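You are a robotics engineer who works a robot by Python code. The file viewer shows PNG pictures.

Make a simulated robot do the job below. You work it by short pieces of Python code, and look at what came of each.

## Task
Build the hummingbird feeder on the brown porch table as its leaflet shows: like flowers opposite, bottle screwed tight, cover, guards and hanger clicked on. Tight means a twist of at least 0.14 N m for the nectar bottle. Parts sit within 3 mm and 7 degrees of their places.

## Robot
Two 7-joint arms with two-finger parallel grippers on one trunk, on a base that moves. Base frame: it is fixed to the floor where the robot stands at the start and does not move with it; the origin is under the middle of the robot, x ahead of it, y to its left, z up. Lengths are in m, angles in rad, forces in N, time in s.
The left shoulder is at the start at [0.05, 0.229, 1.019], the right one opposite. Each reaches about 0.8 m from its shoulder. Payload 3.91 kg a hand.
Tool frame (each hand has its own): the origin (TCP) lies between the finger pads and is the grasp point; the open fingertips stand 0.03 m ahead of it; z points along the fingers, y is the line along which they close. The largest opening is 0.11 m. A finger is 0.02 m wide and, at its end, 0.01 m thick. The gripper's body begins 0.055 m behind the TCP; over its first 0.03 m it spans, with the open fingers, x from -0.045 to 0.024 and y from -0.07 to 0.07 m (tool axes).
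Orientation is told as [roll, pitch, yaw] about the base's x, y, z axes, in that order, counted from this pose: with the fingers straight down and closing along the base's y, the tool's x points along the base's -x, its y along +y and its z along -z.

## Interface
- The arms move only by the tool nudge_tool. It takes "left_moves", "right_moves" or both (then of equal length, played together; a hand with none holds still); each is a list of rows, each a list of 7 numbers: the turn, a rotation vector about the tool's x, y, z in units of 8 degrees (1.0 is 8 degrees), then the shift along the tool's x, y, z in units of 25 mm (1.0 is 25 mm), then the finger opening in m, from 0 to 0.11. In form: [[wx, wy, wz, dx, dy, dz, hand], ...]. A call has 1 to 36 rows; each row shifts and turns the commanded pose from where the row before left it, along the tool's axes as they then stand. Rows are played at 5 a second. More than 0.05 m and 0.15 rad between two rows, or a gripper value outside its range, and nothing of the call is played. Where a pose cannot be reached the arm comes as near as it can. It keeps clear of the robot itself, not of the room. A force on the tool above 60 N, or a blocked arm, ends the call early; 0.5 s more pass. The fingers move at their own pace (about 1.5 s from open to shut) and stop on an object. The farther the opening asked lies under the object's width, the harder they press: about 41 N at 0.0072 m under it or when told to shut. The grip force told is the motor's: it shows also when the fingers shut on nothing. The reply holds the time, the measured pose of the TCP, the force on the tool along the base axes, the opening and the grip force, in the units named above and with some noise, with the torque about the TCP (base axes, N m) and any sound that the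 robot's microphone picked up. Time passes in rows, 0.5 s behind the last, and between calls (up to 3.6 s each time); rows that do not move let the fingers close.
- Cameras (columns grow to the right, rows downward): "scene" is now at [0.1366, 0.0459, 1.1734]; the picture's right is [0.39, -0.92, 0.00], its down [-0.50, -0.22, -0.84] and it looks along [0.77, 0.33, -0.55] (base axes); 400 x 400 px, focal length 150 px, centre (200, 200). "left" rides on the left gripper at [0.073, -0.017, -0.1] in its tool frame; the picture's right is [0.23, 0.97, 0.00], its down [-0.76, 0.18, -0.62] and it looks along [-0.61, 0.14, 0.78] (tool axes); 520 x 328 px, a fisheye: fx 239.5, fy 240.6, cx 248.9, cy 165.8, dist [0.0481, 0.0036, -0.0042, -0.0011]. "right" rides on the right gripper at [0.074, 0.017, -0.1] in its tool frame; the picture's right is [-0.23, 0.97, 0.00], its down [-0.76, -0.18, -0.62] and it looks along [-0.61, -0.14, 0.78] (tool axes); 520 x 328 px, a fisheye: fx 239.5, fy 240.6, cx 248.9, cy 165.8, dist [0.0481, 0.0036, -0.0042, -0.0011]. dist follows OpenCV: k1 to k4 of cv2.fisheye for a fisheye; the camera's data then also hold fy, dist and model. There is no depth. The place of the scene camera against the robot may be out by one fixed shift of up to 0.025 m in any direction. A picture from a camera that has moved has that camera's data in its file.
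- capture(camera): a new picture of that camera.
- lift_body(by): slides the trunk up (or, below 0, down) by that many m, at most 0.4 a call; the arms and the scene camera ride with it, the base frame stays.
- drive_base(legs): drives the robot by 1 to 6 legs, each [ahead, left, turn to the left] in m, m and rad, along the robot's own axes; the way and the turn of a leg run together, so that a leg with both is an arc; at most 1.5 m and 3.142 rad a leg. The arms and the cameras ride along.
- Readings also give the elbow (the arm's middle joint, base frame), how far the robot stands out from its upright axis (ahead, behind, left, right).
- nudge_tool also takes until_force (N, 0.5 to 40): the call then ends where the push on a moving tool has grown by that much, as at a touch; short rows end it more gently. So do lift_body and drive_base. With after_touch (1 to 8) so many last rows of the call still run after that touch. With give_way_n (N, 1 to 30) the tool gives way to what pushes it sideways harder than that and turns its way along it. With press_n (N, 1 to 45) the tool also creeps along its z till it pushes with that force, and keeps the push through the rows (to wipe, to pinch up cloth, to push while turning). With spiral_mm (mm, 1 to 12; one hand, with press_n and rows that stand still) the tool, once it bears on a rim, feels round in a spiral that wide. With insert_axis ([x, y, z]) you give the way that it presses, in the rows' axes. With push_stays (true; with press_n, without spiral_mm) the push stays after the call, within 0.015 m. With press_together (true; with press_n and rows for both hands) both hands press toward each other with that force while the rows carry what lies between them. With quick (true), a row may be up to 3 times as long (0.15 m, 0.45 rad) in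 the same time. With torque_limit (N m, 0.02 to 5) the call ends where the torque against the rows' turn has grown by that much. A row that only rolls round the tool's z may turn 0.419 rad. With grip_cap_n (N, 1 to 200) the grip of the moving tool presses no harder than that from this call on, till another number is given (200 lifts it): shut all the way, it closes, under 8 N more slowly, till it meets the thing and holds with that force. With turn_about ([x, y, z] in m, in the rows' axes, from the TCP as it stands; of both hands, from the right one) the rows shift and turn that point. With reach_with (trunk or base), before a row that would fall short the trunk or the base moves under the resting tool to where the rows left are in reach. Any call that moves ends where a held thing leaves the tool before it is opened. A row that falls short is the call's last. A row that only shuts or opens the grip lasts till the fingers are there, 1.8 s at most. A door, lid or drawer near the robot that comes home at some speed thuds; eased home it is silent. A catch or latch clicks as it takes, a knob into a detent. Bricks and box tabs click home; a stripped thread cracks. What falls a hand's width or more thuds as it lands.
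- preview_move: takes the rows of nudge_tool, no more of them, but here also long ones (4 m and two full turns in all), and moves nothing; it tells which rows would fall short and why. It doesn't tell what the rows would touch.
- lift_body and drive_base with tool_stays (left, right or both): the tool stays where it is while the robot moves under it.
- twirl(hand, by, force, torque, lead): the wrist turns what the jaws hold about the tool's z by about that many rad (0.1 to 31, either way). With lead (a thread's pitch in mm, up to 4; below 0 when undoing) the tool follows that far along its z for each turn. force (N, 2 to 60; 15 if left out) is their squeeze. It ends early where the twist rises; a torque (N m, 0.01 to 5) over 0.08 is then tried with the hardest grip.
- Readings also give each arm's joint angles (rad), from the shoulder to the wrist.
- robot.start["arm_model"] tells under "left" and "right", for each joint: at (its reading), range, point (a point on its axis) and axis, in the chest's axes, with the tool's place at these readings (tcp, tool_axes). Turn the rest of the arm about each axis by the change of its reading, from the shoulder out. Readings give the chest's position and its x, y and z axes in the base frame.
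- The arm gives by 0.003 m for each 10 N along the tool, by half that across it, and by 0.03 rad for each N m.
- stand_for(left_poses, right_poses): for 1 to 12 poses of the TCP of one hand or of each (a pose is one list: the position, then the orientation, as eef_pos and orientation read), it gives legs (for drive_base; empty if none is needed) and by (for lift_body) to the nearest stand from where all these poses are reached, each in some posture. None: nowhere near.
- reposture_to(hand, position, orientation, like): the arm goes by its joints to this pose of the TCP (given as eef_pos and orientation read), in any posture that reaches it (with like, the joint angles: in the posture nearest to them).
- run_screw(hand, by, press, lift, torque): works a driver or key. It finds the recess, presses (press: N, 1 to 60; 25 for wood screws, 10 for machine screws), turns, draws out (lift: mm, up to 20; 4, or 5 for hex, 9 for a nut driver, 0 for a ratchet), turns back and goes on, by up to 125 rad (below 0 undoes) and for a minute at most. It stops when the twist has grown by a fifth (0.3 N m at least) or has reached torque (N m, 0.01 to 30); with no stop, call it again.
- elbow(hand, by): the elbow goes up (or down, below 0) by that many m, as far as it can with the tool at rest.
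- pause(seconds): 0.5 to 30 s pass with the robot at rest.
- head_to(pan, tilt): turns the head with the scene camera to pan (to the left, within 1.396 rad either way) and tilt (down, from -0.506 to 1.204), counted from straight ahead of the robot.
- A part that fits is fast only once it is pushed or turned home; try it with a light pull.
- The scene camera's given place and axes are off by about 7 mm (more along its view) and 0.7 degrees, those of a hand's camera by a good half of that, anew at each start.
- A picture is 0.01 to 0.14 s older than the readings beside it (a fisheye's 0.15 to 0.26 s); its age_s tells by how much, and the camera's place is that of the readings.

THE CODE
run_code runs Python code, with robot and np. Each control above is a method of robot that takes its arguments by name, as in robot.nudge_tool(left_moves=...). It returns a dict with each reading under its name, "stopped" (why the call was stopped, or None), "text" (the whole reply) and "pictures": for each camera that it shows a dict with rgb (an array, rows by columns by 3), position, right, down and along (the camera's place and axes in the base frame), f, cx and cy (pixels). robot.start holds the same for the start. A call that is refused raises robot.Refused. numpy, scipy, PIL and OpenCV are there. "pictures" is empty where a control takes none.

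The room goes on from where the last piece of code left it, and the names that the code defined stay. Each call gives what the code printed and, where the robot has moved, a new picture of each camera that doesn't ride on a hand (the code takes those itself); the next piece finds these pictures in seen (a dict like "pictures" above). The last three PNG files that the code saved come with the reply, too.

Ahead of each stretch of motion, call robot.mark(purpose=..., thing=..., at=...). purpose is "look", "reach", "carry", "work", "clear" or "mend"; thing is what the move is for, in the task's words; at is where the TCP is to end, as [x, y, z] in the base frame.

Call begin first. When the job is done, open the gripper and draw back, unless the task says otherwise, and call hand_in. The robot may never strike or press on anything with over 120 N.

Request:
begin()

```text
The code runs in /workdir/runs/start0.
t: 0.0
left_eef_pos: [0.3122, 0.2733, 1.1342]
left_orientation: [0.001, -0.001, 0.001]
left_ft_force: [0.5, 0.3, -0.6]
left_torque: [-0.02, -0.01, -0.01]
left_gripper_width: 0.1098
left_gripper_force: 0.0
left_joint angles: [-0.131, 2.285, 0.794, 1.82, -0.696, 1.843, -2.416]
left_elbow: [0.0924, 0.4557, 1.2302]
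right_eef_pos: [0.4674, -0.076, 1.12]
right_orientation: [0.0, 0.001, -0.001]
right_ft_force: [0.3, 0.0, 0.0]
right_torque: [0.01, 0.03, -0.03]
right_gripper_width: 0.1099
right_gripper_force: 0.2
right_joint angles: [2.103, 0.274, -1.436, 1.164, -1.175, 2.011, -2.126]
right_elbow: [0.31, -0.2959, 1.1768]
trunk travel left (down, up): [-0.239, 0.264]
robot x, y, heading: [-0.0032, 0.001, 0.002]
stands out: [0.514, 0.295, 0.529, 0.361]
chest position: [0.001, -0.0006, 1.0193]
chest axes: [[1.0, 0.0, 0.0], [0.0, 1.0, 0.0], [0.0, 0.0, 1.0]]
head pan, tilt: [0.403, 0.581]
at 0 s; pictures: scene
```

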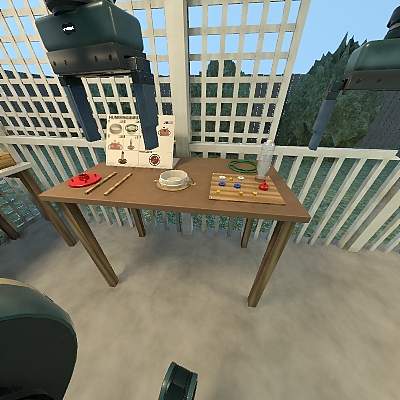

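```python
from PIL import Image
import cv2, pprint
print(robot.start.keys())
pprint.pprint({k:v for k,v in robot.start.items() if k not in('pictures','text')})
def save(p,name,scale=2,box=None):
    im=Image.fromarray(np.asarray(p['rgb']).astype(np.uint8))
    if box: im=im.crop(box)
    im=im.resize((int(im.width*scale),int(im.height*scale)),Image.LANCZOS); im.save(name)
r=robot.capture(camera='scene'); print(r.keys()); 
S0=r['pictures']['scene']; print({k:v for k,v in S0.items() if k!='rgb'})
L0=robot.capture(camera='left')['pictures']['left']; R0=robot.capture(camera='right')['pictures']['right']
print({k:v for k,v in L0.items() if k!='rgb'})
save(S0,'s.png',4,(30,90,330,320)); save(L0,'l.png'); save(R0,'r.png')
```

```text
dict_keys(['stopped', 'text', 't', 'left_eef_pos', 'left_orientation', 'left_ft_force', 'left_torque', 'left_gripper_width', 'left_gripper_force', 'left_joint angles', 'left_elbow', 'right_eef_pos', 'right_orientation', 'right_ft_force', 'right_torque', 'right_gripper_width', 'right_gripper_force', 'right_joint angles', 'right_elbow', 'trunk travel left (down, up)', 'robot x, y, heading', 'stands out', 'chest position', 'chest axes', 'head pan, tilt', 'pictures', 'arm_model'])
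{'arm_model': {'left': {'at': [-0.13177,
                               2.28411,
                               0.7943,
                               1.82108,
                               -0.69691,
                               1.8422,
                               -2.41466],
                        'axis': [[0.0, -1.0, 0.0],
                                 [0.9913, 0.0, -0.1313],
                                 [-0.0859, -0.7562, -0.6487],
                                 [0.6376, 0.4586, -0.619],
                                 [-0.7204, 0.6396, -0.2682],
                                 [0.6641, 0.7476, -0.0009],
                                 [0.0005, 0.0008, 1.0]],
                        'point': [[0.05, 0.1646, 0.0],
                                  [0.05, 0.229, 0.0],
                                  [0.058, 0.2993, 0.0603],
                                  [0.092, 0.4541, 0.21],
                                  [0.1666, 0.405, 0.2505],
                                  [0.3135, 0.2745, 0.3052],
                                  [0.3135, 0.2745, 0.2502]],
                        'range': [[-1.15192, 2.96706],
                                  [-0.40143, 2.56563],
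                                  [-2.56563, 2.56563],
                                  [0.03491, 2.51327],
                                  [-2.86234, 2.86234],
                                  [-2.00713, 2.00713],
                                  [-3.00197, 3.00197]],
                        'slides': [False,
                                   False,
                                   False,
                                   False,
                                   False,
                                   False,
                                   False],
                        'tcp': [0.3134, 0.2744, 0.1152],
                        'tool_axes': [[-1.0, -0.0006, 0.0005],
                                      [-0.0006, 1.0, -0.0008],
                                      [-0.0005, -0.0008, -1.0]]},
               'right': {'at': [2.10382,
                                0.27349,
                                -1.43553,
                                1.16396,
                                -1.17443,
                                2.00992,
                                -2.12564],
                         'axis': [[0.0, -1.0, 0.0],
                                  [0.5081, 0.0, -0.8613],
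                                  [0.8293, -0.2701, 0.4892],
                                  [-0.5349, -0.1298, 0.8349],
                                  [0.4769, 0.7693, 0.4251],
                                  [-0.8499, 0.5269, -0.0001],
                                  [0.0001, -0.0002, -1.0]],
                         'point': [[0.05, -0.1646, 0.0],
                                   [0.05, -0.229, 0.0],
                                   [0.1271, -0.2541, 0.0455],
                                   [0.3103, -0.2937, 0.1567],
                                   [0.37, -0.2323, 0.2045],
                                   [0.4673, -0.0754, 0.2912],
                                   [0.4673, -0.0754, 0.2362]],
                         'range': [[-1.15192, 2.96706],
                                   [-0.40143, 2.56563],
                                   [-2.56563, 2.56563],
                                   [0.03491, 2.51327],
                                   [-2.86234, 2.86234],
                                   [-2.00713, 2.00713],
                                   [-3.00197, 3.00197]],
                         'slides': [False,
                                    False,
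                                    False,
                                    False,
                                    False,
                                    False,
                                    False],
                         'tcp': [0.4673, -0.0754, 0.1012],
                         'tool_axes': [[-1.0, 0.0001, -0.0001],
                                       [0.0001, 1.0, -0.0002],
                                       [0.0001, -0.0002, -1.0]]}},
 'chest axes': [[1.0, 0.0, 0.0], [0.0, 1.0, 0.0], [0.0, 0.0, 1.0]],
 'chest position': [0.001, -0.0006, 1.0193],
 'head pan, tilt': [0.403, 0.581],
 'left_eef_pos': [0.3122, 0.2733, 1.1342],
 'left_elbow': [0.0924, 0.4557, 1.2302],
 'left_ft_force': [0.5, 0.3, -0.6],
 'left_gripper_force': 0.0,
 'left_gripper_width': 0.1098,
 'left_joint angles': [-0.131, 2.285, 0.794, 1.82, -0.696, 1.843, -2.416],
 'left_orientation': [0.001, -0.001, 0.001],
 'left_torque': [-0.02, -0.01, -0.01],
 'right_eef_pos': [0.4674, -0.076, 1.12],
 'right_elbow': [0.31, -0.2959, 1.1768],
 'right_ft_force': [0.3, 0.0, 0.0],
 'right_gripper_force': 0.2,
 'right_gripper_width': 0.1099,
 'right_joint angles': [2.103, 0.274, -1.436, 1.164, -1.175, 2.011, -2.126],
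 'right_orientation': [0.0, 0.001, -0.001],
 'right_torque': [0.01, 0.03, -0.03],
 'robot x, y, heading': [-0.0032, 0.001, 0.002],
 'stands out': [0.514, 0.295, 0.529, 0.361],
 'stopped': None,
 't': 0.0,
 'trunk travel left (down, up)': [-0.239, 0.264]}
dict_keys(['stopped', 'text', 'taken', 'pictures'])
{'position': array([0.1366, 0.0459, 1.1734]), 'right': array([ 0.3929, -0.9196,  0.    ]), 'down': array([-0.5045, -0.2155, -0.8361]), 'along': array([ 0.7688,  0.3285, -0.5486]), 'f': 150.5, 'cx': 200.0, 'cy': 200.0, 'age_s': 0.093}
{'position': array([0.2397, 0.2571, 1.2331]), 'right': array([-2.278e-01,  9.737e-01, -7.000e-04]), 'down': array([0.7623, 0.1788, 0.622 ]), 'along': array([ 0.6058,  0.1411, -0.783 ]), 'f': 239.5, 'cx': 248.9, 'cy': 165.8, 'fy': 240.6, 'dist': array([ 0.0481,  0.0036, -0.0042, -0.0011]), 'model': 'fisheye', 'age_s': 0.253}
at 0 s; pictures: s.png, l.png, r.png
```

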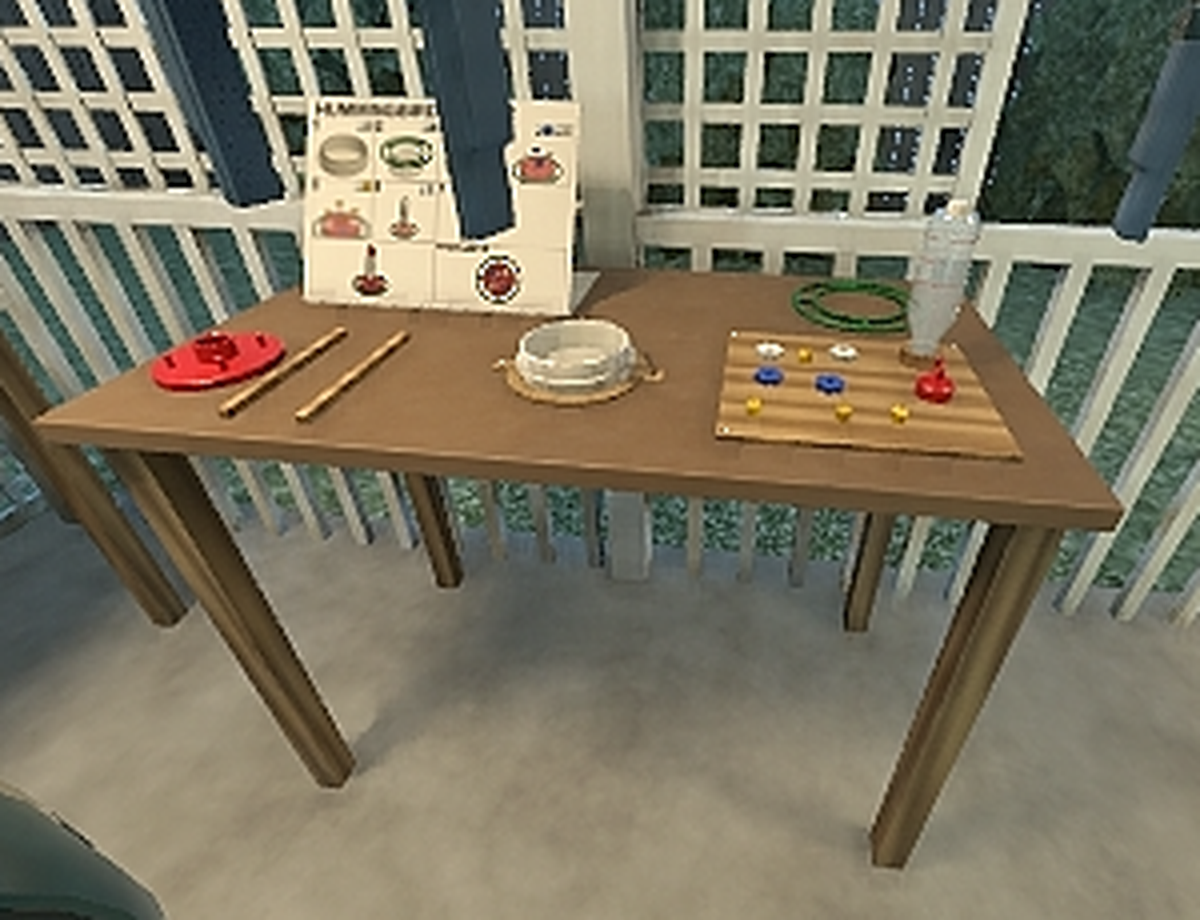

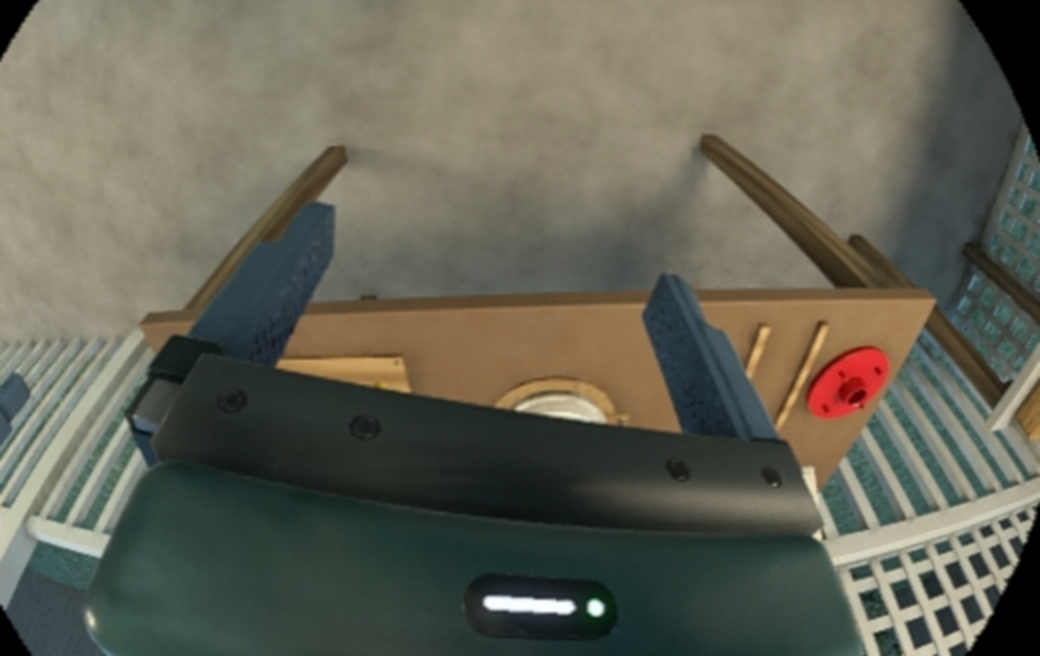

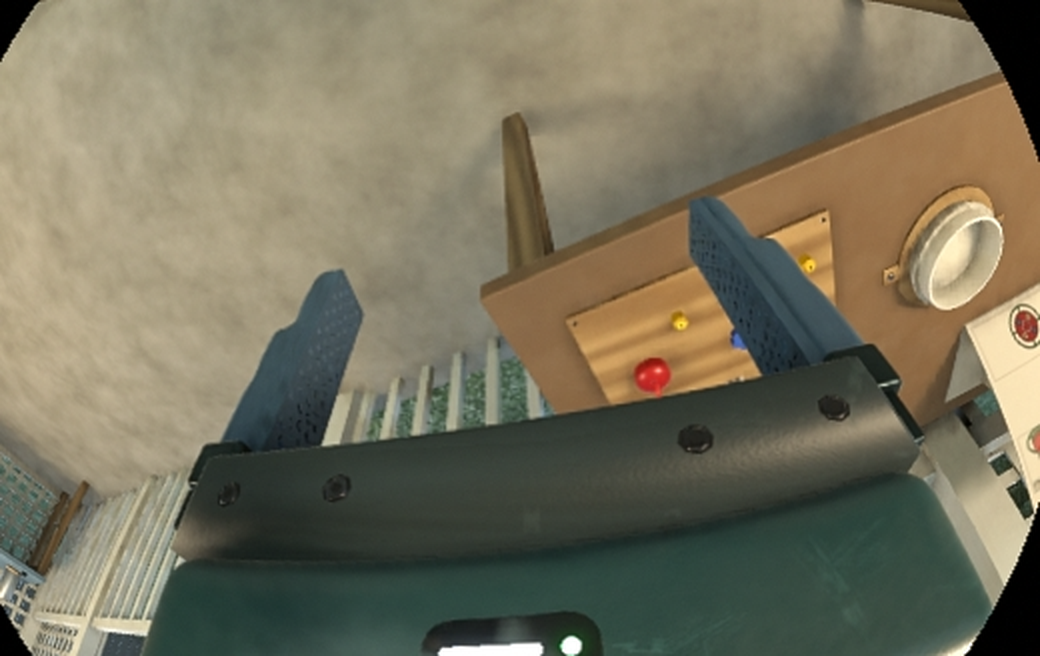

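```python
from scipy.spatial.transform import Rotation as Rot
def ray(p,u,v):
    if p.get('model')=='fisheye':
        x=(u-p['cx'])/p['f']; y=(v-p['cy'])/p['fy']; td=np.hypot(x,y); th=td; k=p['dist']
        for i in range(20):
            f=th*(1+k[0]*th**2+k[1]*th**4+k[2]*th**6+k[3]*th**8)-td
            th-=f/(1+3*k[0]*th**2+5*k[1]*th**4+7*k[2]*th**6+9*k[3]*th**8)
        d=np.array([np.sin(th)*x/max(td,1e-9),np.sin(th)*y/max(td,1e-9),np.cos(th)])
    else:
        d=np.array([(u-p['cx'])/p['f'],(v-p['cy'])/p['f'],1.0])
    w=d[0]*np.array(p['right'])+d[1]*np.array(p['down'])+d[2]*np.array(p['along'])
    return np.array(p['position']),w/np.linalg.norm(w)
def proj(p,X):
    X=np.asarray(X,float); D=X-np.array(p['position'])
    x=D@np.array(p['right']); y=D@np.array(p['down']); z=D@np.array(p['along'])
    if p.get('model')=='fisheye':
        r=np.hypot(x,y); th=np.arctan2(r,z); k=p['dist']
        td=th*(1+k[0]*th**2+k[1]*th**4+k[2]*th**6+k[3]*th**8)
        return np.stack([p['cx']+p['f']*td*x/np.maximum(r,1e-9),p['cy']+p['fy']*td*y/np.maximum(r,1e-9)],-1)
    return np.stack([p['cx']+p['f']*x/z,p['cy']+p['f']*y/z],-1)
def tri(*obs):
    A=np.zeros((3,3));b=np.zeros(3);rs=[]
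    for p,u,v in obs:
        o,d=ray(p,u,v);M=np.eye(3)-np.outer(d,d);A+=M;b+=M@o;rs.append((o,M))
    X=np.linalg.solve(A,b)
    return X.round(4),[round(float(np.linalg.norm(M@(X-o))),4) for o,M in rs]
def onz(p,u,v,z):
    o,d=ray(p,u,v);return o+d*(z-o[2])/d[2]
sc=lambda u,v:(30+u/4,90+v/4)
print(tri((S0,*sc(1120,510)),(R0,481/2,296/2),(L0,141/2,323/2)))
print(tri((S0,*sc(35,424)),(L0,936/2,299/2)))
print(tri((S0,*sc(1022,457)),(R0,566/2,320/2)))
print(tri((S0,*sc(716,435)),(R0,829/2,210/2),(L0,402/2,358/2)))
print(tri((S0,*sc(898,413)),(R0,680/2,321/2)))
print(tri((S0,*sc(214,343)),(L0,855/2,397/2)))
```

```text
(array([ 0.6617, -0.1385,  0.8201]), [0.016, 0.0031, 0.0133])
(array([0.3575, 0.8521, 0.8517]), [0.0002, 0.0002])
(array([ 0.6747, -0.0602,  0.8604]), [0.0041, 0.0041])
(array([0.6222, 0.2248, 0.8333]), [0.0122, 0.0017, 0.0112])
(array([0.6953, 0.0506, 0.8688]), [0.0019, 0.0019])
(array([0.5044, 0.7756, 0.8929]), [0.0025, 0.0025])
at 0 s; pictures: none, as the robot has not moved
```

```python
for z in (0.83,0.85,0.87):
  print('z',z)
  for n,(u,v) in dict(FR=(1120,510),FL=(35,424),BL=(300,287),BR=(955,277),basin=(577,378),cover=(218,362),ring=(857,305),bottle=(925,357),hang=(935,392),g1=(753,410),g3=(898,417),w1=(769,353),leafL=(305,302),leafR=(570,316)).items():
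    print(' ',n,onz(S0,*sc(u,v),z).round(3),end='')
  print()
  print(onz(L0,141/2,323/2,z),onz(L0,936/2,299/2,z),onz(R0,481/2,296/2,z),onz(R0,1005/2,80/2,z))
save(S0,'s.png',10,(100,108,180,175))
```

```text
z 0.83
  FR [ 0.667 -0.15   0.83 ]  FL [0.372 0.907 0.83 ]  BL [0.8   1.031 0.83 ]  BR [1.293 0.01  0.83 ]  basin [0.696 0.423 0.83 ]  cover [0.552 0.874 0.83 ]  ring [1.085 0.147 0.83 ]  bottle [0.928 0.033 0.83 ]  hang [0.832 0.015 0.83 ]  g1 [0.707 0.2   0.83 ]  g3 [0.755 0.048 0.83 ]  w1 [0.859 0.225 0.83 ]  leafL [0.752 0.961 0.83 ]  leafR [0.867 0.539 0.83 ]
[ 0.64090931 -0.11154318  0.83      ] [0.36443386 0.8857533  0.83      ] [ 0.65223848 -0.13432272  0.83      ] [0.49175581 0.4691424  0.83      ]
z 0.85
  FR [ 0.636 -0.139  0.85 ]  FL [0.359 0.857 0.85 ]  BL [0.761 0.973 0.85 ]  BR [1.225 0.013 0.85 ]  basin [0.664 0.401 0.85 ]  cover [0.528 0.826 0.85 ]  ring [1.03  0.141 0.85 ]  bottle [0.882 0.034 0.85 ]  hang [0.791 0.016 0.85 ]  g1 [0.673 0.191 0.85 ]  g3 [0.719 0.048 0.85 ]  w1 [0.817 0.215 0.85 ]  leafL [0.716 0.907 0.85 ]  leafR [0.825 0.511 0.85 ]
[ 0.62100311 -0.09325277  0.85      ] [0.35824513 0.85456236 0.85      ] [ 0.6390774  -0.13040662  0.85      ] [0.48681829 0.44213536 0.85      ]
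z 0.87
  FR [ 0.605 -0.127  0.87 ]  FL [0.345 0.806 0.87 ]  BL [0.722 0.916 0.87 ]  BR [1.158 0.015 0.87 ]  basin [0.631 0.379 0.87 ]  cover [0.504 0.778 0.87 ]  ring [0.975 0.135 0.87 ]  bottle [0.836 0.035 0.87 ]  hang [0.751 0.018 0.87 ]  g1 [0.64  0.182 0.87 ]  g3 [0.683 0.048 0.87 ]  w1 [0.775 0.205 0.87 ]  leafL [0.68  0.854 0.87 ]  leafR [0.782 0.482 0.87 ]
[ 0.60109692 -0.07496236  0.87      ] [0.3520564  0.82337143 0.87      ] [ 0.62591632 -0.12649052  0.87      ] [0.48188076 0.41512831 0.87      ]
at 0 s; pictures: s.png
```

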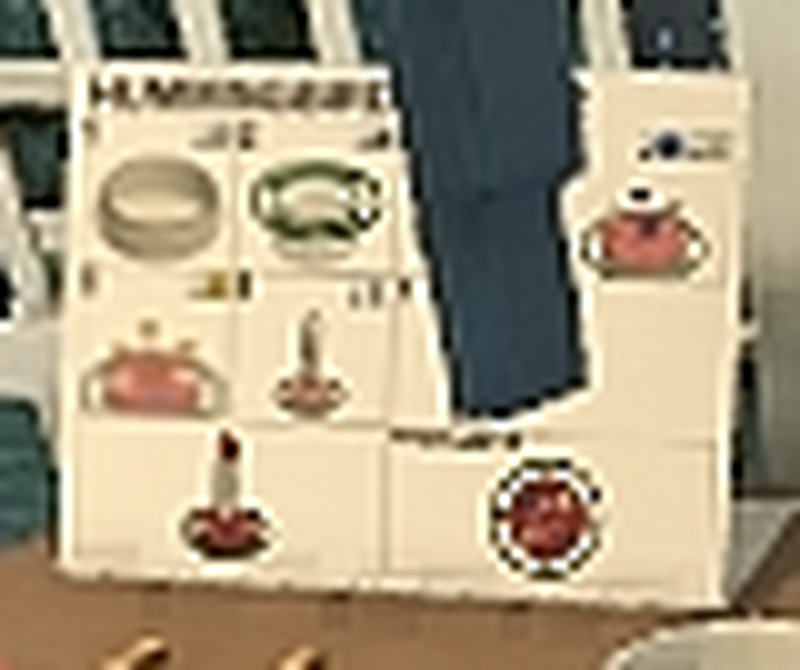

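```python
from scipy.optimize import least_squares
AM=robot.start['arm_model']
R0T=np.diag([-1.,1,-1])
def ori2R(o): return Rot.from_euler('xyz',o).as_matrix()@R0T
def R2ori(R): return Rot.from_matrix(R@R0T.T).as_euler('xyz')
def fk(h,q,full=False):
    m=AM[h];R=np.eye(3);t=np.zeros(3);pts=[]
    for i in range(7):
        a=np.array(m['axis'][i]);a/=np.linalg.norm(a);p=np.array(m['point'][i])
        pts.append(R@p+t)
        Ri=Rot.from_rotvec(a*(q[i]-m['at'][i])).as_matrix()
        t=R@(p-Ri@p)+t;R=R@Ri
    P=R@np.array(m['tcp'])+t;RR=R@np.array(m['tool_axes']).T
    return (P,RR,pts) if full else (P,RR)
def ik(h,P,R,q0=None,w=0.002):
    rg=np.array(AM[h]['range']);q0=np.clip(np.array(q0 if q0 is not None else AM[h]['at']),rg[:,0]+1e-3,rg[:,1]-1e-3)
    def f(q):
        p,r=fk(h,q);return np.r_[p-P,0.2*Rot.from_matrix(r@R.T).as_rotvec(),w*(q-q0)]
    s=least_squares(f,q0,bounds=(rg[:,0],rg[:,1]));return s.x,np.linalg.norm(s.fun[:6])
for cz in (1.02,1.12,1.2):
  for A in (0.38,0.42):
    print('chest',cz,'A',A)
    for h,n,(a,l,z) in [('right','ring',(0.282,-0.349,0.88)),('right','ringnear',(0.20,-0.33,0.88)),('right','basin',(0,0,0.92)),('right','top',(0,0,1.14)),('right','bottle',(0.09,-0.41,1.05)),('left','cover',(-0.016,0.446,0.89)),('left','basin',(0,0,0.93))]:
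        q,e=ik(h,np.array([A+a,l+0.03,z-cz]),R0T);print('  ',h,n,q.round(2),round(e,4))
```

```text
chest 1.02 A 0.38
   right ring [ 1.66  0.38 -1.59  0.5  -1.57  1.6  -3.  ] 0.0154
   right ringnear [ 1.71  0.68 -1.66  1.13 -1.47  1.62 -2.7 ] 0.0
   right basin [ 1.82  0.19 -1.56  1.72 -1.32  1.6  -1.61] 0.0
   right top [ 2.2   0.07 -1.38  1.23 -1.02  1.96 -1.81] 0.0
   right bottle [ 2.07  0.98 -1.59  1.37 -1.37  2.01 -2.71] 0.0
   left cover [-0.35  1.61  0.52  1.83 -1.5   1.72 -2.86] 0.0
   left basin [-1.15  2.57  1.44  2.01 -1.22  1.37 -1.74] 0.0436
chest 1.02 A 0.42
   right ring [ 1.66  0.33 -1.61  0.41 -1.57  1.51 -3.  ] 0.0416
   right ringnear [ 1.7   0.52 -1.67  0.81 -1.46  1.62 -2.86] 0.0
   right basin [ 1.81  0.17 -1.57  1.57 -1.34  1.61 -1.74] 0.0
   right top [ 2.17  0.02 -1.4   1.05 -1.1   1.99 -1.95] 0.0
   right bottle [ 2.02  0.86 -1.57  1.16 -1.43  1.99 -2.81] 0.0
   left cover [-0.44  1.86  0.4   1.69 -1.31  1.49 -2.92] 0.0
   left basin [-1.15  2.57  1.4   1.92 -1.23  1.34 -1.84] 0.0517
chest 1.12 A 0.38
   right ring [ 1.5   0.38 -1.61  0.49 -1.57  1.44 -3.  ] 0.0152
   right ringnear [ 1.55  0.68 -1.72  1.13 -1.52  1.42 -2.7 ] 0.0
   right basin [ 1.63  0.19 -1.67  1.76 -1.53  1.48 -1.58] 0.0
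   right top [ 2.03  0.16 -1.44  1.52 -1.11  1.77 -1.7 ] 0.0
   right bottle [ 1.87  1.1  -1.6   1.56 -1.43  1.81 -2.67] 0.0
   left cover [-0.52  1.59  0.37  1.84 -1.59  1.43 -2.86] 0.0
   left basin [-1.15  2.57  1.15  2.1  -1.36  1.06 -1.72] 0.0564
chest 1.12 A 0.42
   right ring [ 1.5   0.32 -1.64  0.39 -1.57  1.35 -3.  ] 0.0414
   right ringnear [ 1.53  0.52 -1.7   0.81 -1.49  1.44 -2.85] 0.0
   right basin [ 1.63  0.17 -1.67  1.61 -1.51  1.48 -1.71] 0.0
   right top [ 2.01  0.12 -1.46  1.37 -1.17  1.8  -1.82] 0.0
   right bottle [ 1.86  0.98 -1.62  1.36 -1.45  1.79 -2.75] 0.0
   left cover [-0.68  1.87  0.35  1.7  -1.37  1.2  -2.9 ] 0.0
   left basin [-1.15  2.57  1.13  2.   -1.34  1.04 -1.82] 0.0644
chest 1.2 A 0.38
   right ring [ 1.37  0.35 -1.64  0.45 -1.57  1.28 -3.  ] 0.0224
   right ringnear [ 1.42  0.63 -1.75  1.03 -1.54  1.28 -2.73] 0.0
   right basin [ 1.48  0.18 -1.75  1.72 -1.69  1.39 -1.58] 0.0
   right top [ 1.9   0.19 -1.52  1.67 -1.24  1.65 -1.64] 0.0
   right bottle [ 1.75  1.14 -1.69  1.63 -1.49  1.62 -2.66] 0.0
   left cover [-0.78  1.78  0.26  1.77 -1.52  1.02 -2.85] 0.0
   left basin [-1.15  2.57  0.92  2.14 -1.5   0.81 -1.7 ] 0.0822
chest 1.2 A 0.42
   right ring [ 1.38  0.3  -1.66  0.36 -1.57  1.2  -3.  ] 0.0489
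   right ringnear [ 1.39  0.45 -1.72  0.67 -1.5   1.31 -2.91] 0.0
   right basin [ 1.49  0.16 -1.76  1.57 -1.65  1.37 -1.72] 0.0
   right top [ 1.88  0.16 -1.53  1.52 -1.27  1.67 -1.76] 0.0
   right bottle [ 1.73  1.02 -1.68  1.44 -1.49  1.61 -2.73] 0.0
   left cover [-0.97  1.95  0.37  1.63 -1.35  0.94 -2.91] 0.0
   left basin [-1.15  2.57  0.91  2.05 -1.45  0.79 -1.8 ] 0.0899
at 0 s; pictures: none, as the robot has not moved
```

```python
th=0.275
ea=np.array([np.cos(th),np.sin(th),0]);el=np.array([-np.sin(th),np.cos(th),0]);ez=np.array([0,0,1.])
goal=np.array([0.664,0.401,0])-0.38*ea-0.03*el
x0,y0,h0=robot.start['robot x, y, heading']
D=goal[:2]-np.array([x0,y0]);t=th-h0
V=np.array([[np.sin(t)/t,-(1-np.cos(t))/t],[(1-np.cos(t))/t,np.sin(t)/t]])
u=np.linalg.solve(V,D);print(goal,u)
robot.mark(purpose='reach',thing='hummingbird feeder parts on the porch table',at=list(goal+0.467*ea-0.076*el+1.12*ez))
ST=robot.drive_base(legs=[[float(u[0]),float(u[1]),float(t)]]);print(ST['text'])
S1=robot.capture(camera='scene')['pictures']['scene'];L1=robot.capture(camera='left')['pictures']['left']; R1=robot.capture(camera='right')['pictures']['right']
save(S1,'s.png',3); save(L1,'l.png'); save(R1,'r.png')
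```

```text
[0.30642483 0.26893941 0.        ] [0.34427317 0.22400944]
t: 2.7
left_eef_pos: [0.5345, 0.6133, 1.1333]
left_orientation: [0.0, 0.001, 0.27]
left_ft_force: [-0.3, 1.2, -0.5]
left_torque: [0.01, 0.04, -0.01]
left_gripper_width: 0.1098
left_gripper_force: 0.0
left_joint angles: [-0.133, 2.285, 0.794, 1.82, -0.696, 1.843, -2.416]
left_elbow: [0.2732, 0.7254, 1.2293]
right_eef_pos: [0.775, 0.3171, 1.1207]
right_orientation: [0.0, -0.001, 0.27]
right_ft_force: [0.9, -0.6, -0.3]
right_torque: [0.02, -0.02, -0.01]
right_gripper_width: 0.1099
right_gripper_force: 0.0
right_joint angles: [2.103, 0.274, -1.436, 1.164, -1.175, 2.011, -2.126]
right_elbow: [0.6829, 0.0667, 1.1778]
trunk travel left (down, up): [-0.239, 0.264]
robot x, y, heading: [0.3023, 0.2673, 0.27]
stands out: [0.514, 0.295, 0.528, 0.361]
chest position: [0.3048, 0.2659, 1.0189]
chest axes: [[0.9642, 0.2653, 0.0003], [-0.2653, 0.9642, 0.0002], [-0.0002, -0.0003, 1.0]]
head pan, tilt: [0.403, 0.581]
at 3 s; pictures: scene, s.png, l.png, r.png
```

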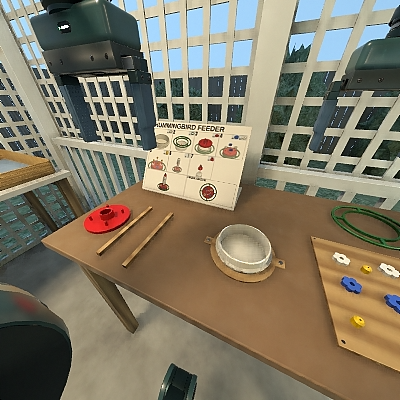

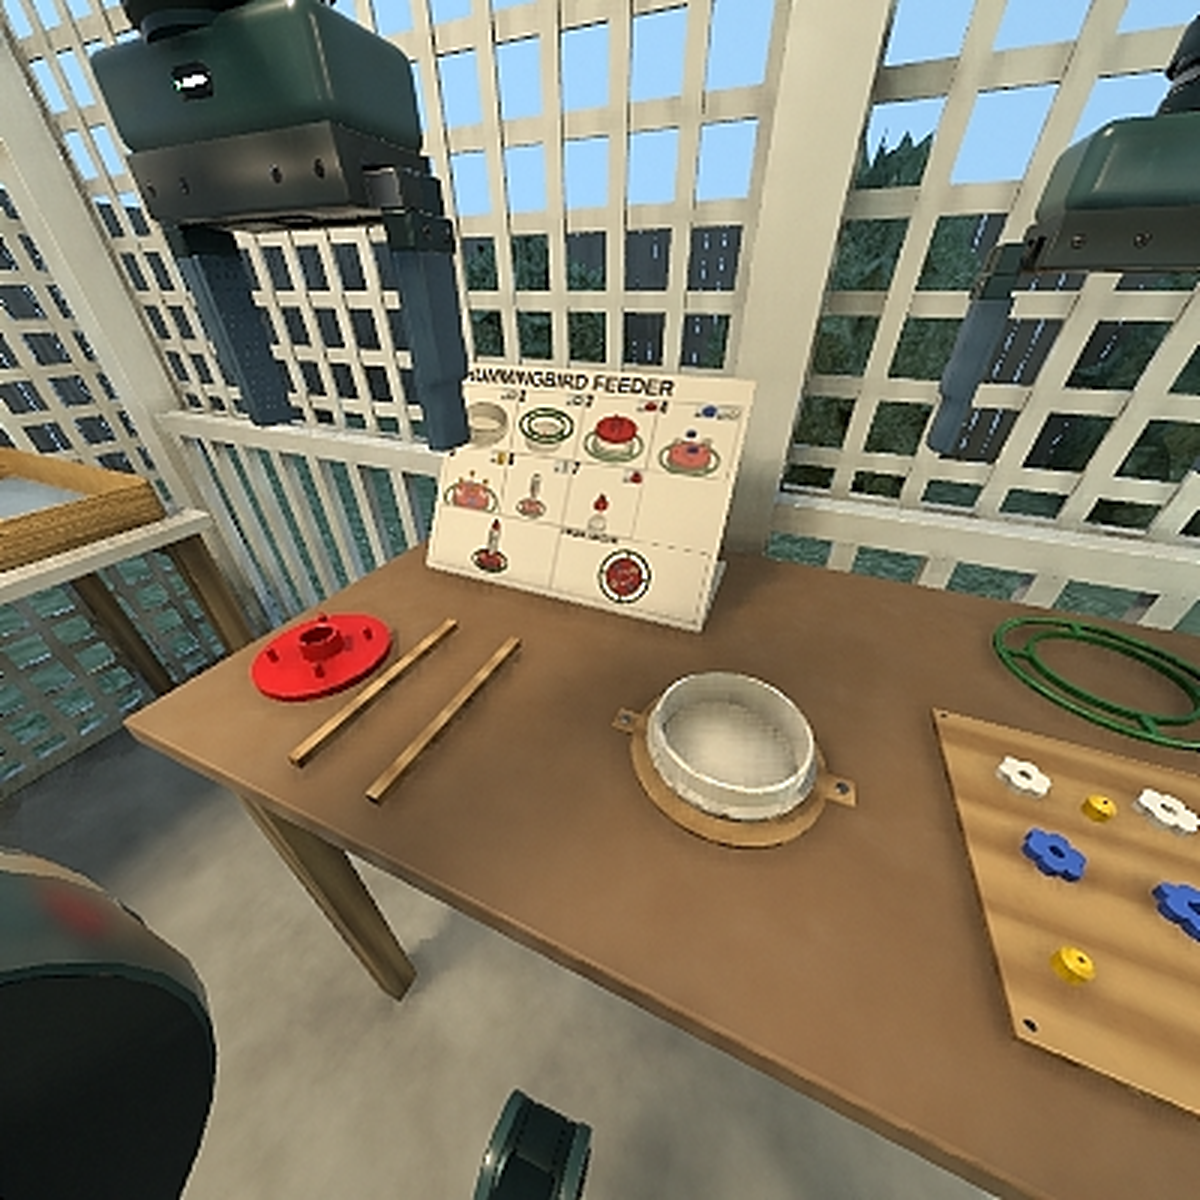

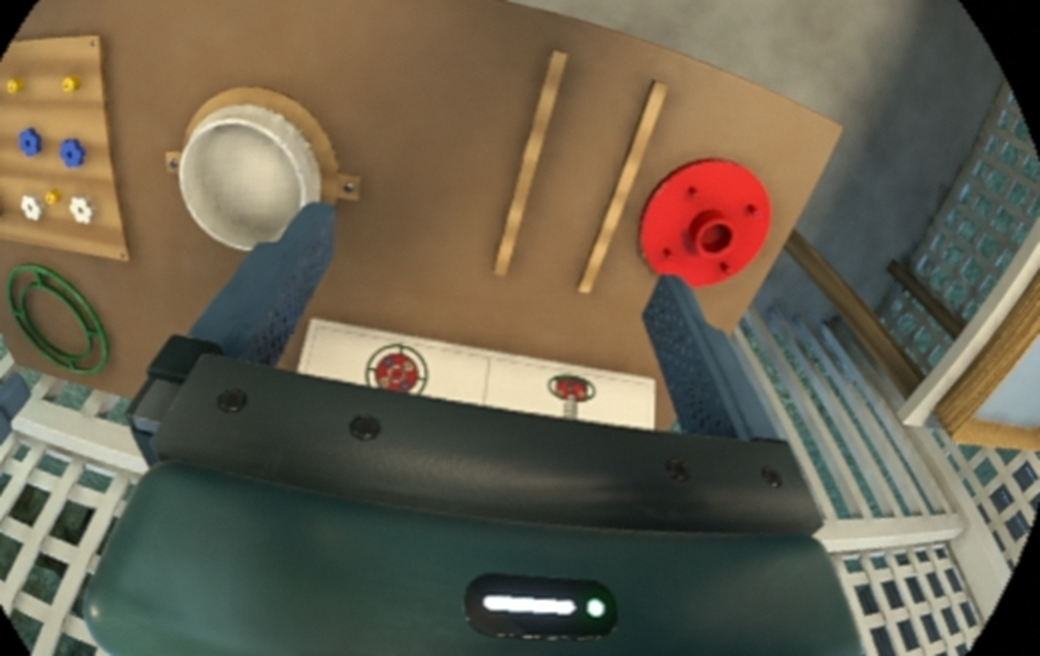

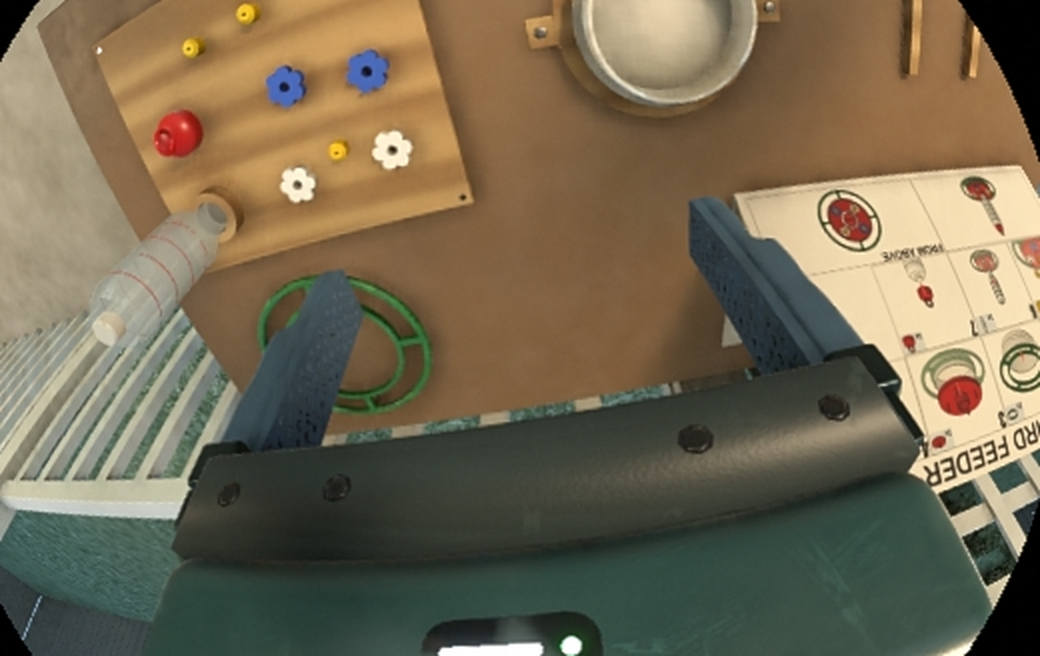

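```python
WO=np.array([0.303,0.267,0]);WR=Rot.from_euler('z',0.27).as_matrix()
toW=lambda p:WR.T@(np.asarray(p,float)-WO)
toB=lambda p:WR@np.asarray(p,float)+WO
def picW(p):
    q=dict(p);q['position']=toW(p['position'])
    for k in('right','down','along'):q[k]=WR.T@np.array(p[k])
    return q
def cap(c,n=6):
    ps=[robot.capture(camera=c)['pictures'][c] for i in range(n)]
    p=dict(ps[-1]);p['rgb']=np.mean([np.asarray(x['rgb'],float) for x in ps],0)
    for k in('position','right','down','along'):p[k]=np.mean([x[k] for x in ps],0)
    p['sd']=(np.std([np.asarray(x['rgb'],float) for x in ps],0).mean(),np.std([x['position'] for x in ps],0))
    return picW(p)
S0w,L0w,R0w=picW(S0),picW(L0),picW(R0)
S1=cap('scene');L1=cap('left');R1=cap('right')
print(S1['sd'],L1['sd'],R1['sd'],S1['position'],L1['position'],R1['position'])
save(S1,'s.png',9,(135,115,260,215))
im=Image.fromarray(R1['rgb'].astype(np.uint8)).crop((360,75,520,250)).rotate(180);im.resize((im.width*6,im.height*6),Image.LANCZOS).save('r.png')
save(S1,'b.png',9,(195,210,295,295))
```

```text
(np.float64(0.6826781825860007), array([5.55111512e-17, 0.00000000e+00, 0.00000000e+00])) (np.float64(4.17884414865088), array([5.55111512e-17, 0.00000000e+00, 0.00000000e+00])) (np.float64(4.327401691382294), array([1.11022302e-16, 0.00000000e+00, 0.00000000e+00])) [0.13810024 0.04385308 1.1735    ] [0.24244724 0.25517651 1.2341    ] [ 0.39730467 -0.05994541  1.2209    ]
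at 3 s; pictures: s.png, r.png, b.png
```

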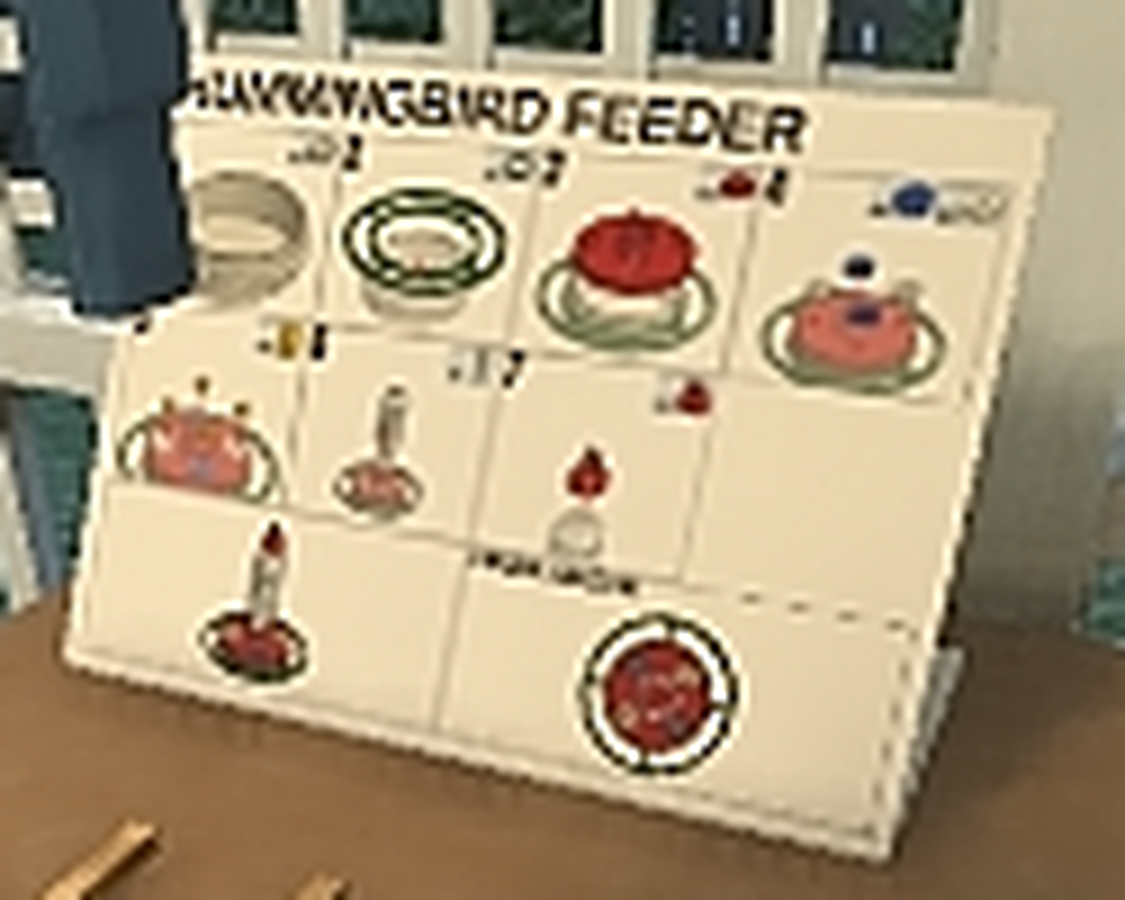

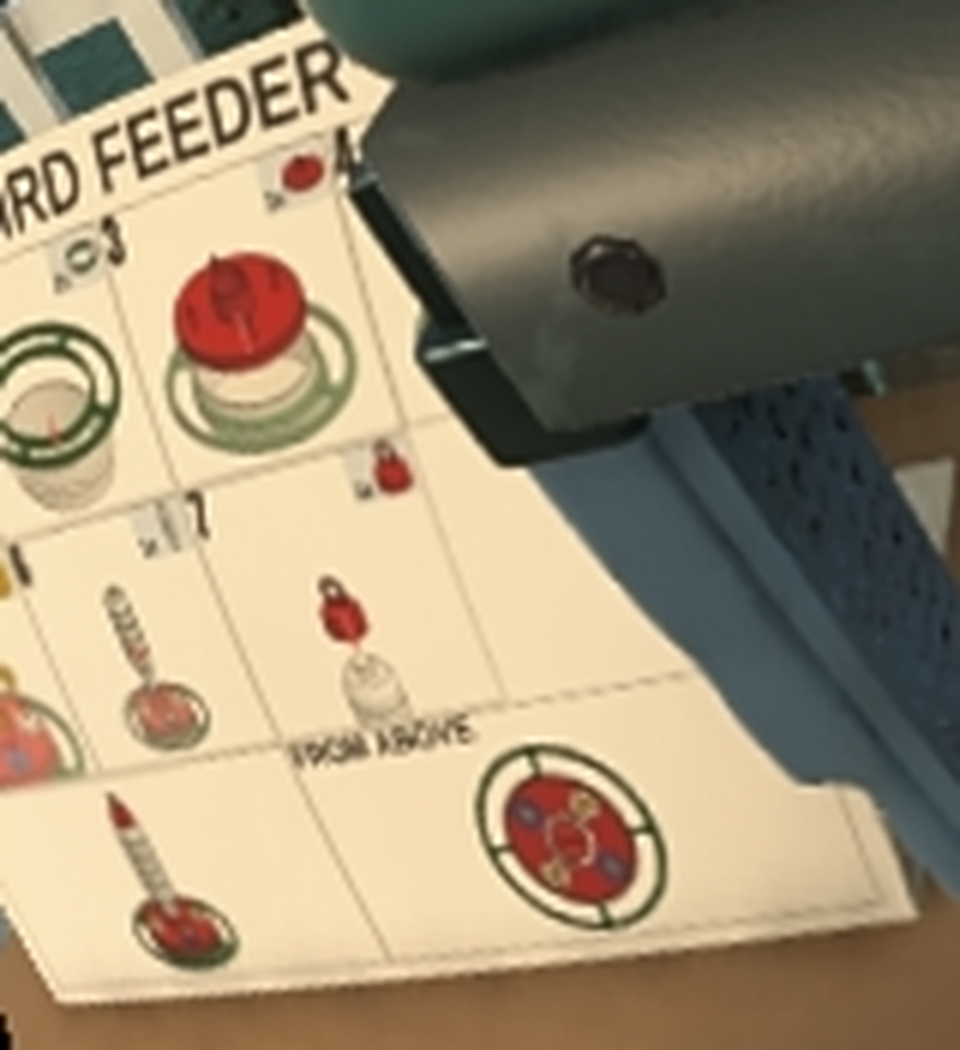

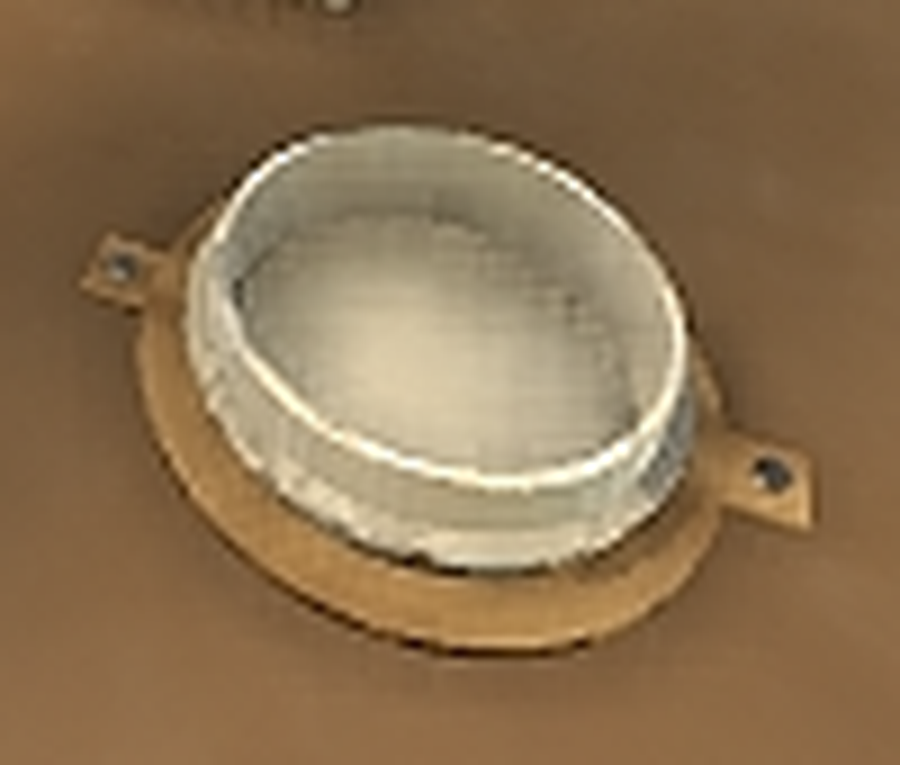

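```python
from PIL import ImageDraw
def ortho(p,c,z,half,res=0.0004,grid=0.01,raw=False):
    hx,hy=(half,half) if np.isscalar(half) else half
    xs=np.arange(c[0]+hx,c[0]-hx,-res);ys=np.arange(c[1]+hy,c[1]-hy,-res)
    X=np.stack([*np.meshgrid(xs,ys,indexing='ij'),np.full((len(xs),len(ys)),z)],-1)
    uv=(proj(p,X)-PO).astype(np.float32)
    im=cv2.remap(np.asarray(p['rgb'],np.float32),uv[...,0],uv[...,1],cv2.INTER_CUBIC)
    if raw:return im,xs,ys
    im=Image.fromarray(np.clip(im,0,255).astype(np.uint8));d=ImageDraw.Draw(im,'RGBA')
    if grid:
        for x in np.arange(np.ceil(xs[-1]/grid),xs[0]/grid)*grid:
            v=(xs[0]-x)/res;d.line([(0,v),(im.width,v)],fill=(0,255,255,60));d.text((1,v),'%.3f'%x,fill=(255,255,255,255))
        for y in np.arange(np.ceil(ys[-1]/grid),ys[0]/grid)*grid:
            u=(ys[0]-y)/res;d.line([(u,0),(u,im.height)],fill=(0,255,255,60));d.text((u+1,1),'%.3f'%y,fill=(255,255,255,255))
    return im
PO=0.5 # my pixel coords: pixel i spans i..i+1
def hcat(ims,name=None):
    W=sum(i.width for i in ims);H=max(i.height for i in ims);o=Image.new('RGB',(W,H));x=0
    for i in ims:o.paste(i,(x,0));x+=i.width
    if name:o.save(name)
    return o
def vcat(ims,name=None):
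    W=max(i.width for i in ims);H=sum(i.height for i in ims);o=Image.new('RGB',(W,H));y=0
    for i in ims:o.paste(i,(0,y));y+=i.height
    if name:o.save(name)
    return o
def zoom(p,box,s=8,curves=(),step=10,gamma=1):
    a=(255*(np.clip(p['rgb'],0,255)/255.)**gamma).astype(np.uint8)
    im=Image.fromarray(a).crop(box);im=im.resize((im.width*s,im.height*s),Image.BICUBIC);d=ImageDraw.Draw(im,'RGBA')
    if step:
      for u in range(-(-box[0]//step)*step,box[2],step):d.line([((u-box[0])*s,0),((u-box[0])*s,8)],fill=(0,255,255,255));d.text(((u-box[0])*s+2,8),str(u),fill=(0,255,255,255))
      for v in range(-(-box[1]//step)*step,box[3],step):d.line([(0,(v-box[1])*s),(8,(v-box[1])*s)],fill=(0,255,255,255));d.text((10,(v-box[1])*s-4),str(v),fill=(0,255,255,255))
    for C in curves:
        for u,v in np.atleast_2d(proj(p,C)):
            x,y=(u-box[0])*s,(v-box[1])*s;d.ellipse([x-1,y-1,x+1,y+1],fill=(0,255,255,255))
    return im
vcat([ortho(p,(0.47,0.03),0.85,(0.3,0.56),0.001,0.05) for p in(S1,)],'a.png')
ortho(L1,(0.47,0.03),0.85,(0.3,0.56),0.001,0.05).save('b.png')
ortho(R1,(0.47,0.03),0.85,(0.3,0.56),0.001,0.05).save('c.png')
```

```text
at 3 s; pictures: a.png, b.png, c.png
```

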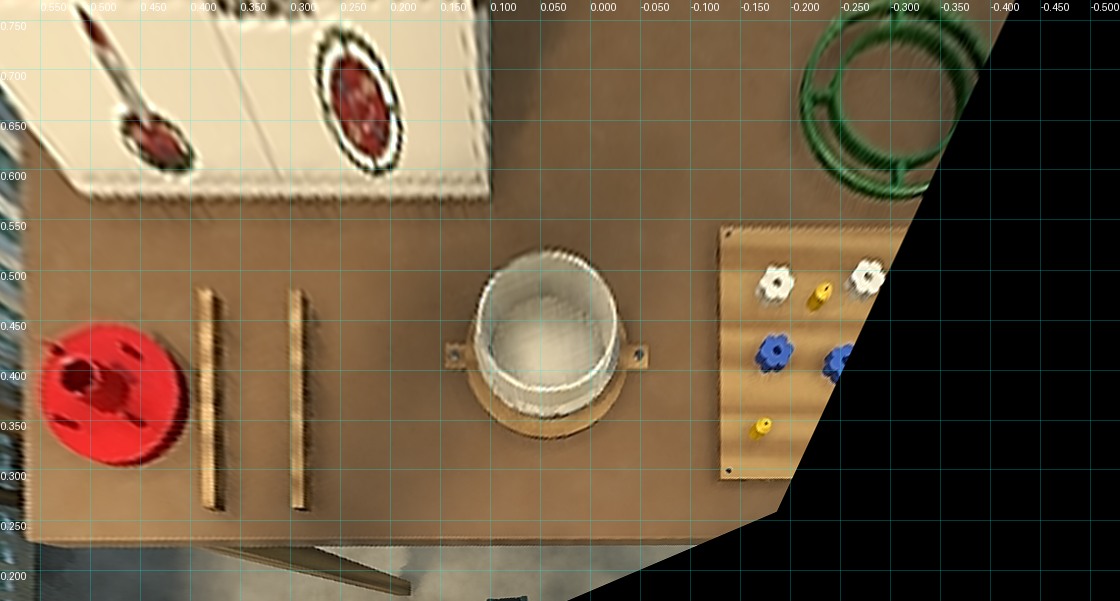

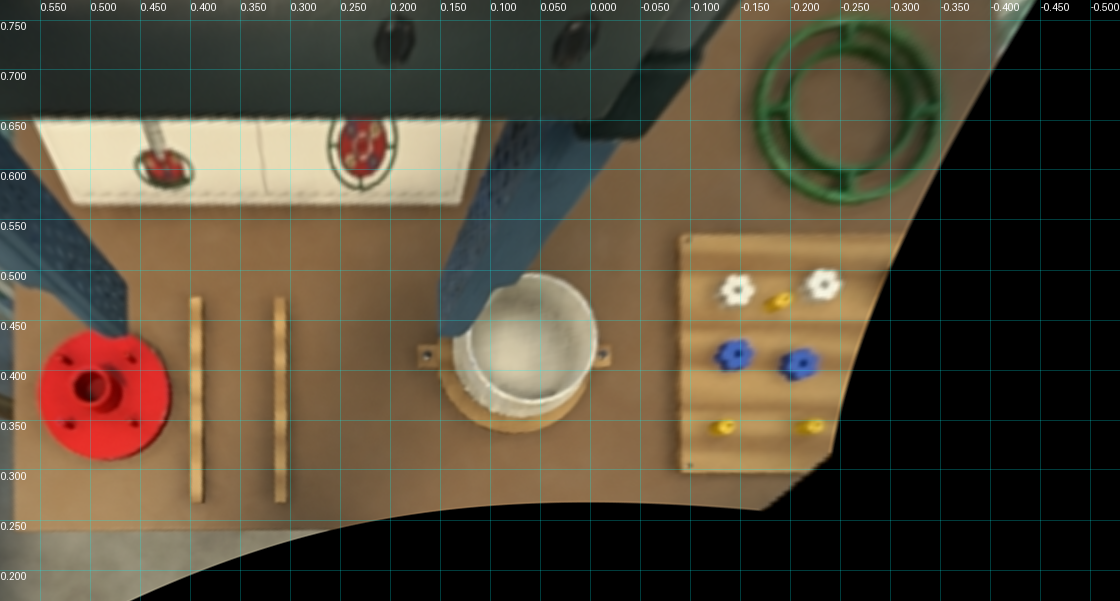

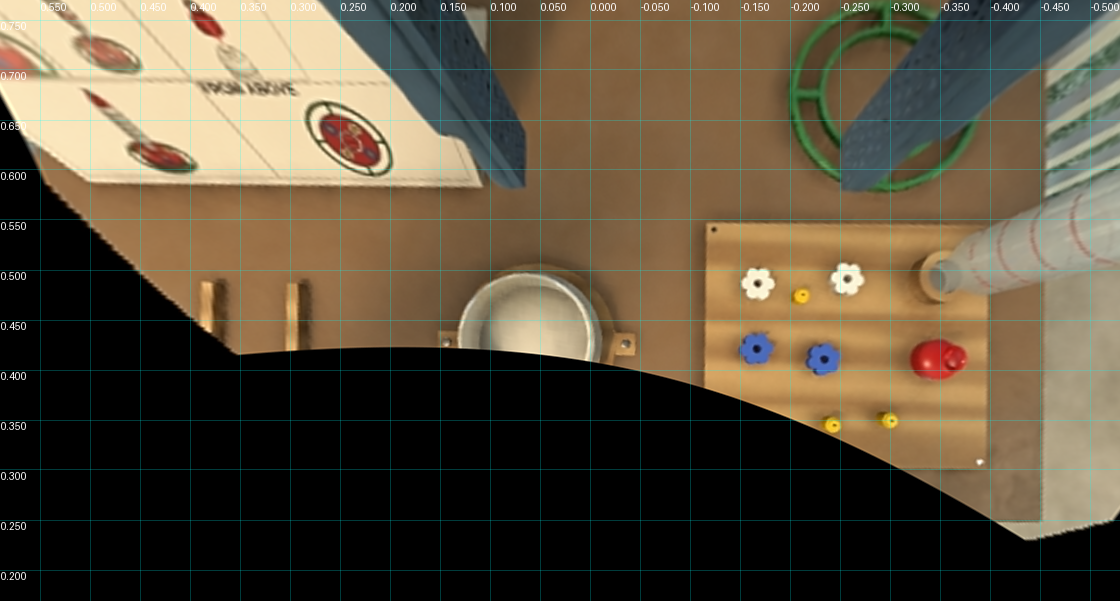

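```python
def poseW(st,h): return toW(st[h+'_eef_pos']),WR.T@ori2R(st[h+'_orientation'])
def fingerpts(w):
    o=[]
    for s in(-1,1):
        for x in(-0.01,0.01):
            for z in np.arange(-0.05,0.0301,0.005):o.append([x,s*w/2,z])
        for x in np.arange(-0.01,0.0101,0.002):o.append([x,s*w/2,0.03]);o.append([x,s*(w/2+0.01),0.03])
    return np.array(o)
for h,p,n in(('left',L1,'a.png'),('right',R1,'b.png')):
    P,R=poseW(ST,h);print(R.T@(p['position']-P),R.T@p['right'],R.T@p['down'],R.T@p['along'])
    C=[P+fingerpts(0.11)@R.T]
    hcat([zoom(p,(90,90,190,230),6,C,gamma=0.7),zoom(p,(310,90,420,230),6,C,gamma=0.7)],n)
C=[poseW(ST,h)[0]+fingerpts(0.11)@poseW(ST,h)[1].T for h in('left','right')]
hcat([zoom(S1,(30,20,170,170),6,C,gamma=0.7),zoom(S1,(295,60,365,170),6,C,gamma=0.7)],'c.png')
```

```text
[ 0.07313558 -0.01682902 -0.10072691] [2.27070636e-01 9.73848513e-01 2.70706117e-05] [-0.76201086  0.17772042 -0.62266232] [-0.60640766  0.14127923  0.78249398]
[ 0.07085821  0.0176669  -0.10027091] [-2.30113870e-01  9.73178705e-01  4.30114046e-04] [-0.76189748 -0.17997635 -0.62213841] [-0.6054063  -0.14348808  0.7829058 ]
at 3 s; pictures: a.png, b.png, c.png
```

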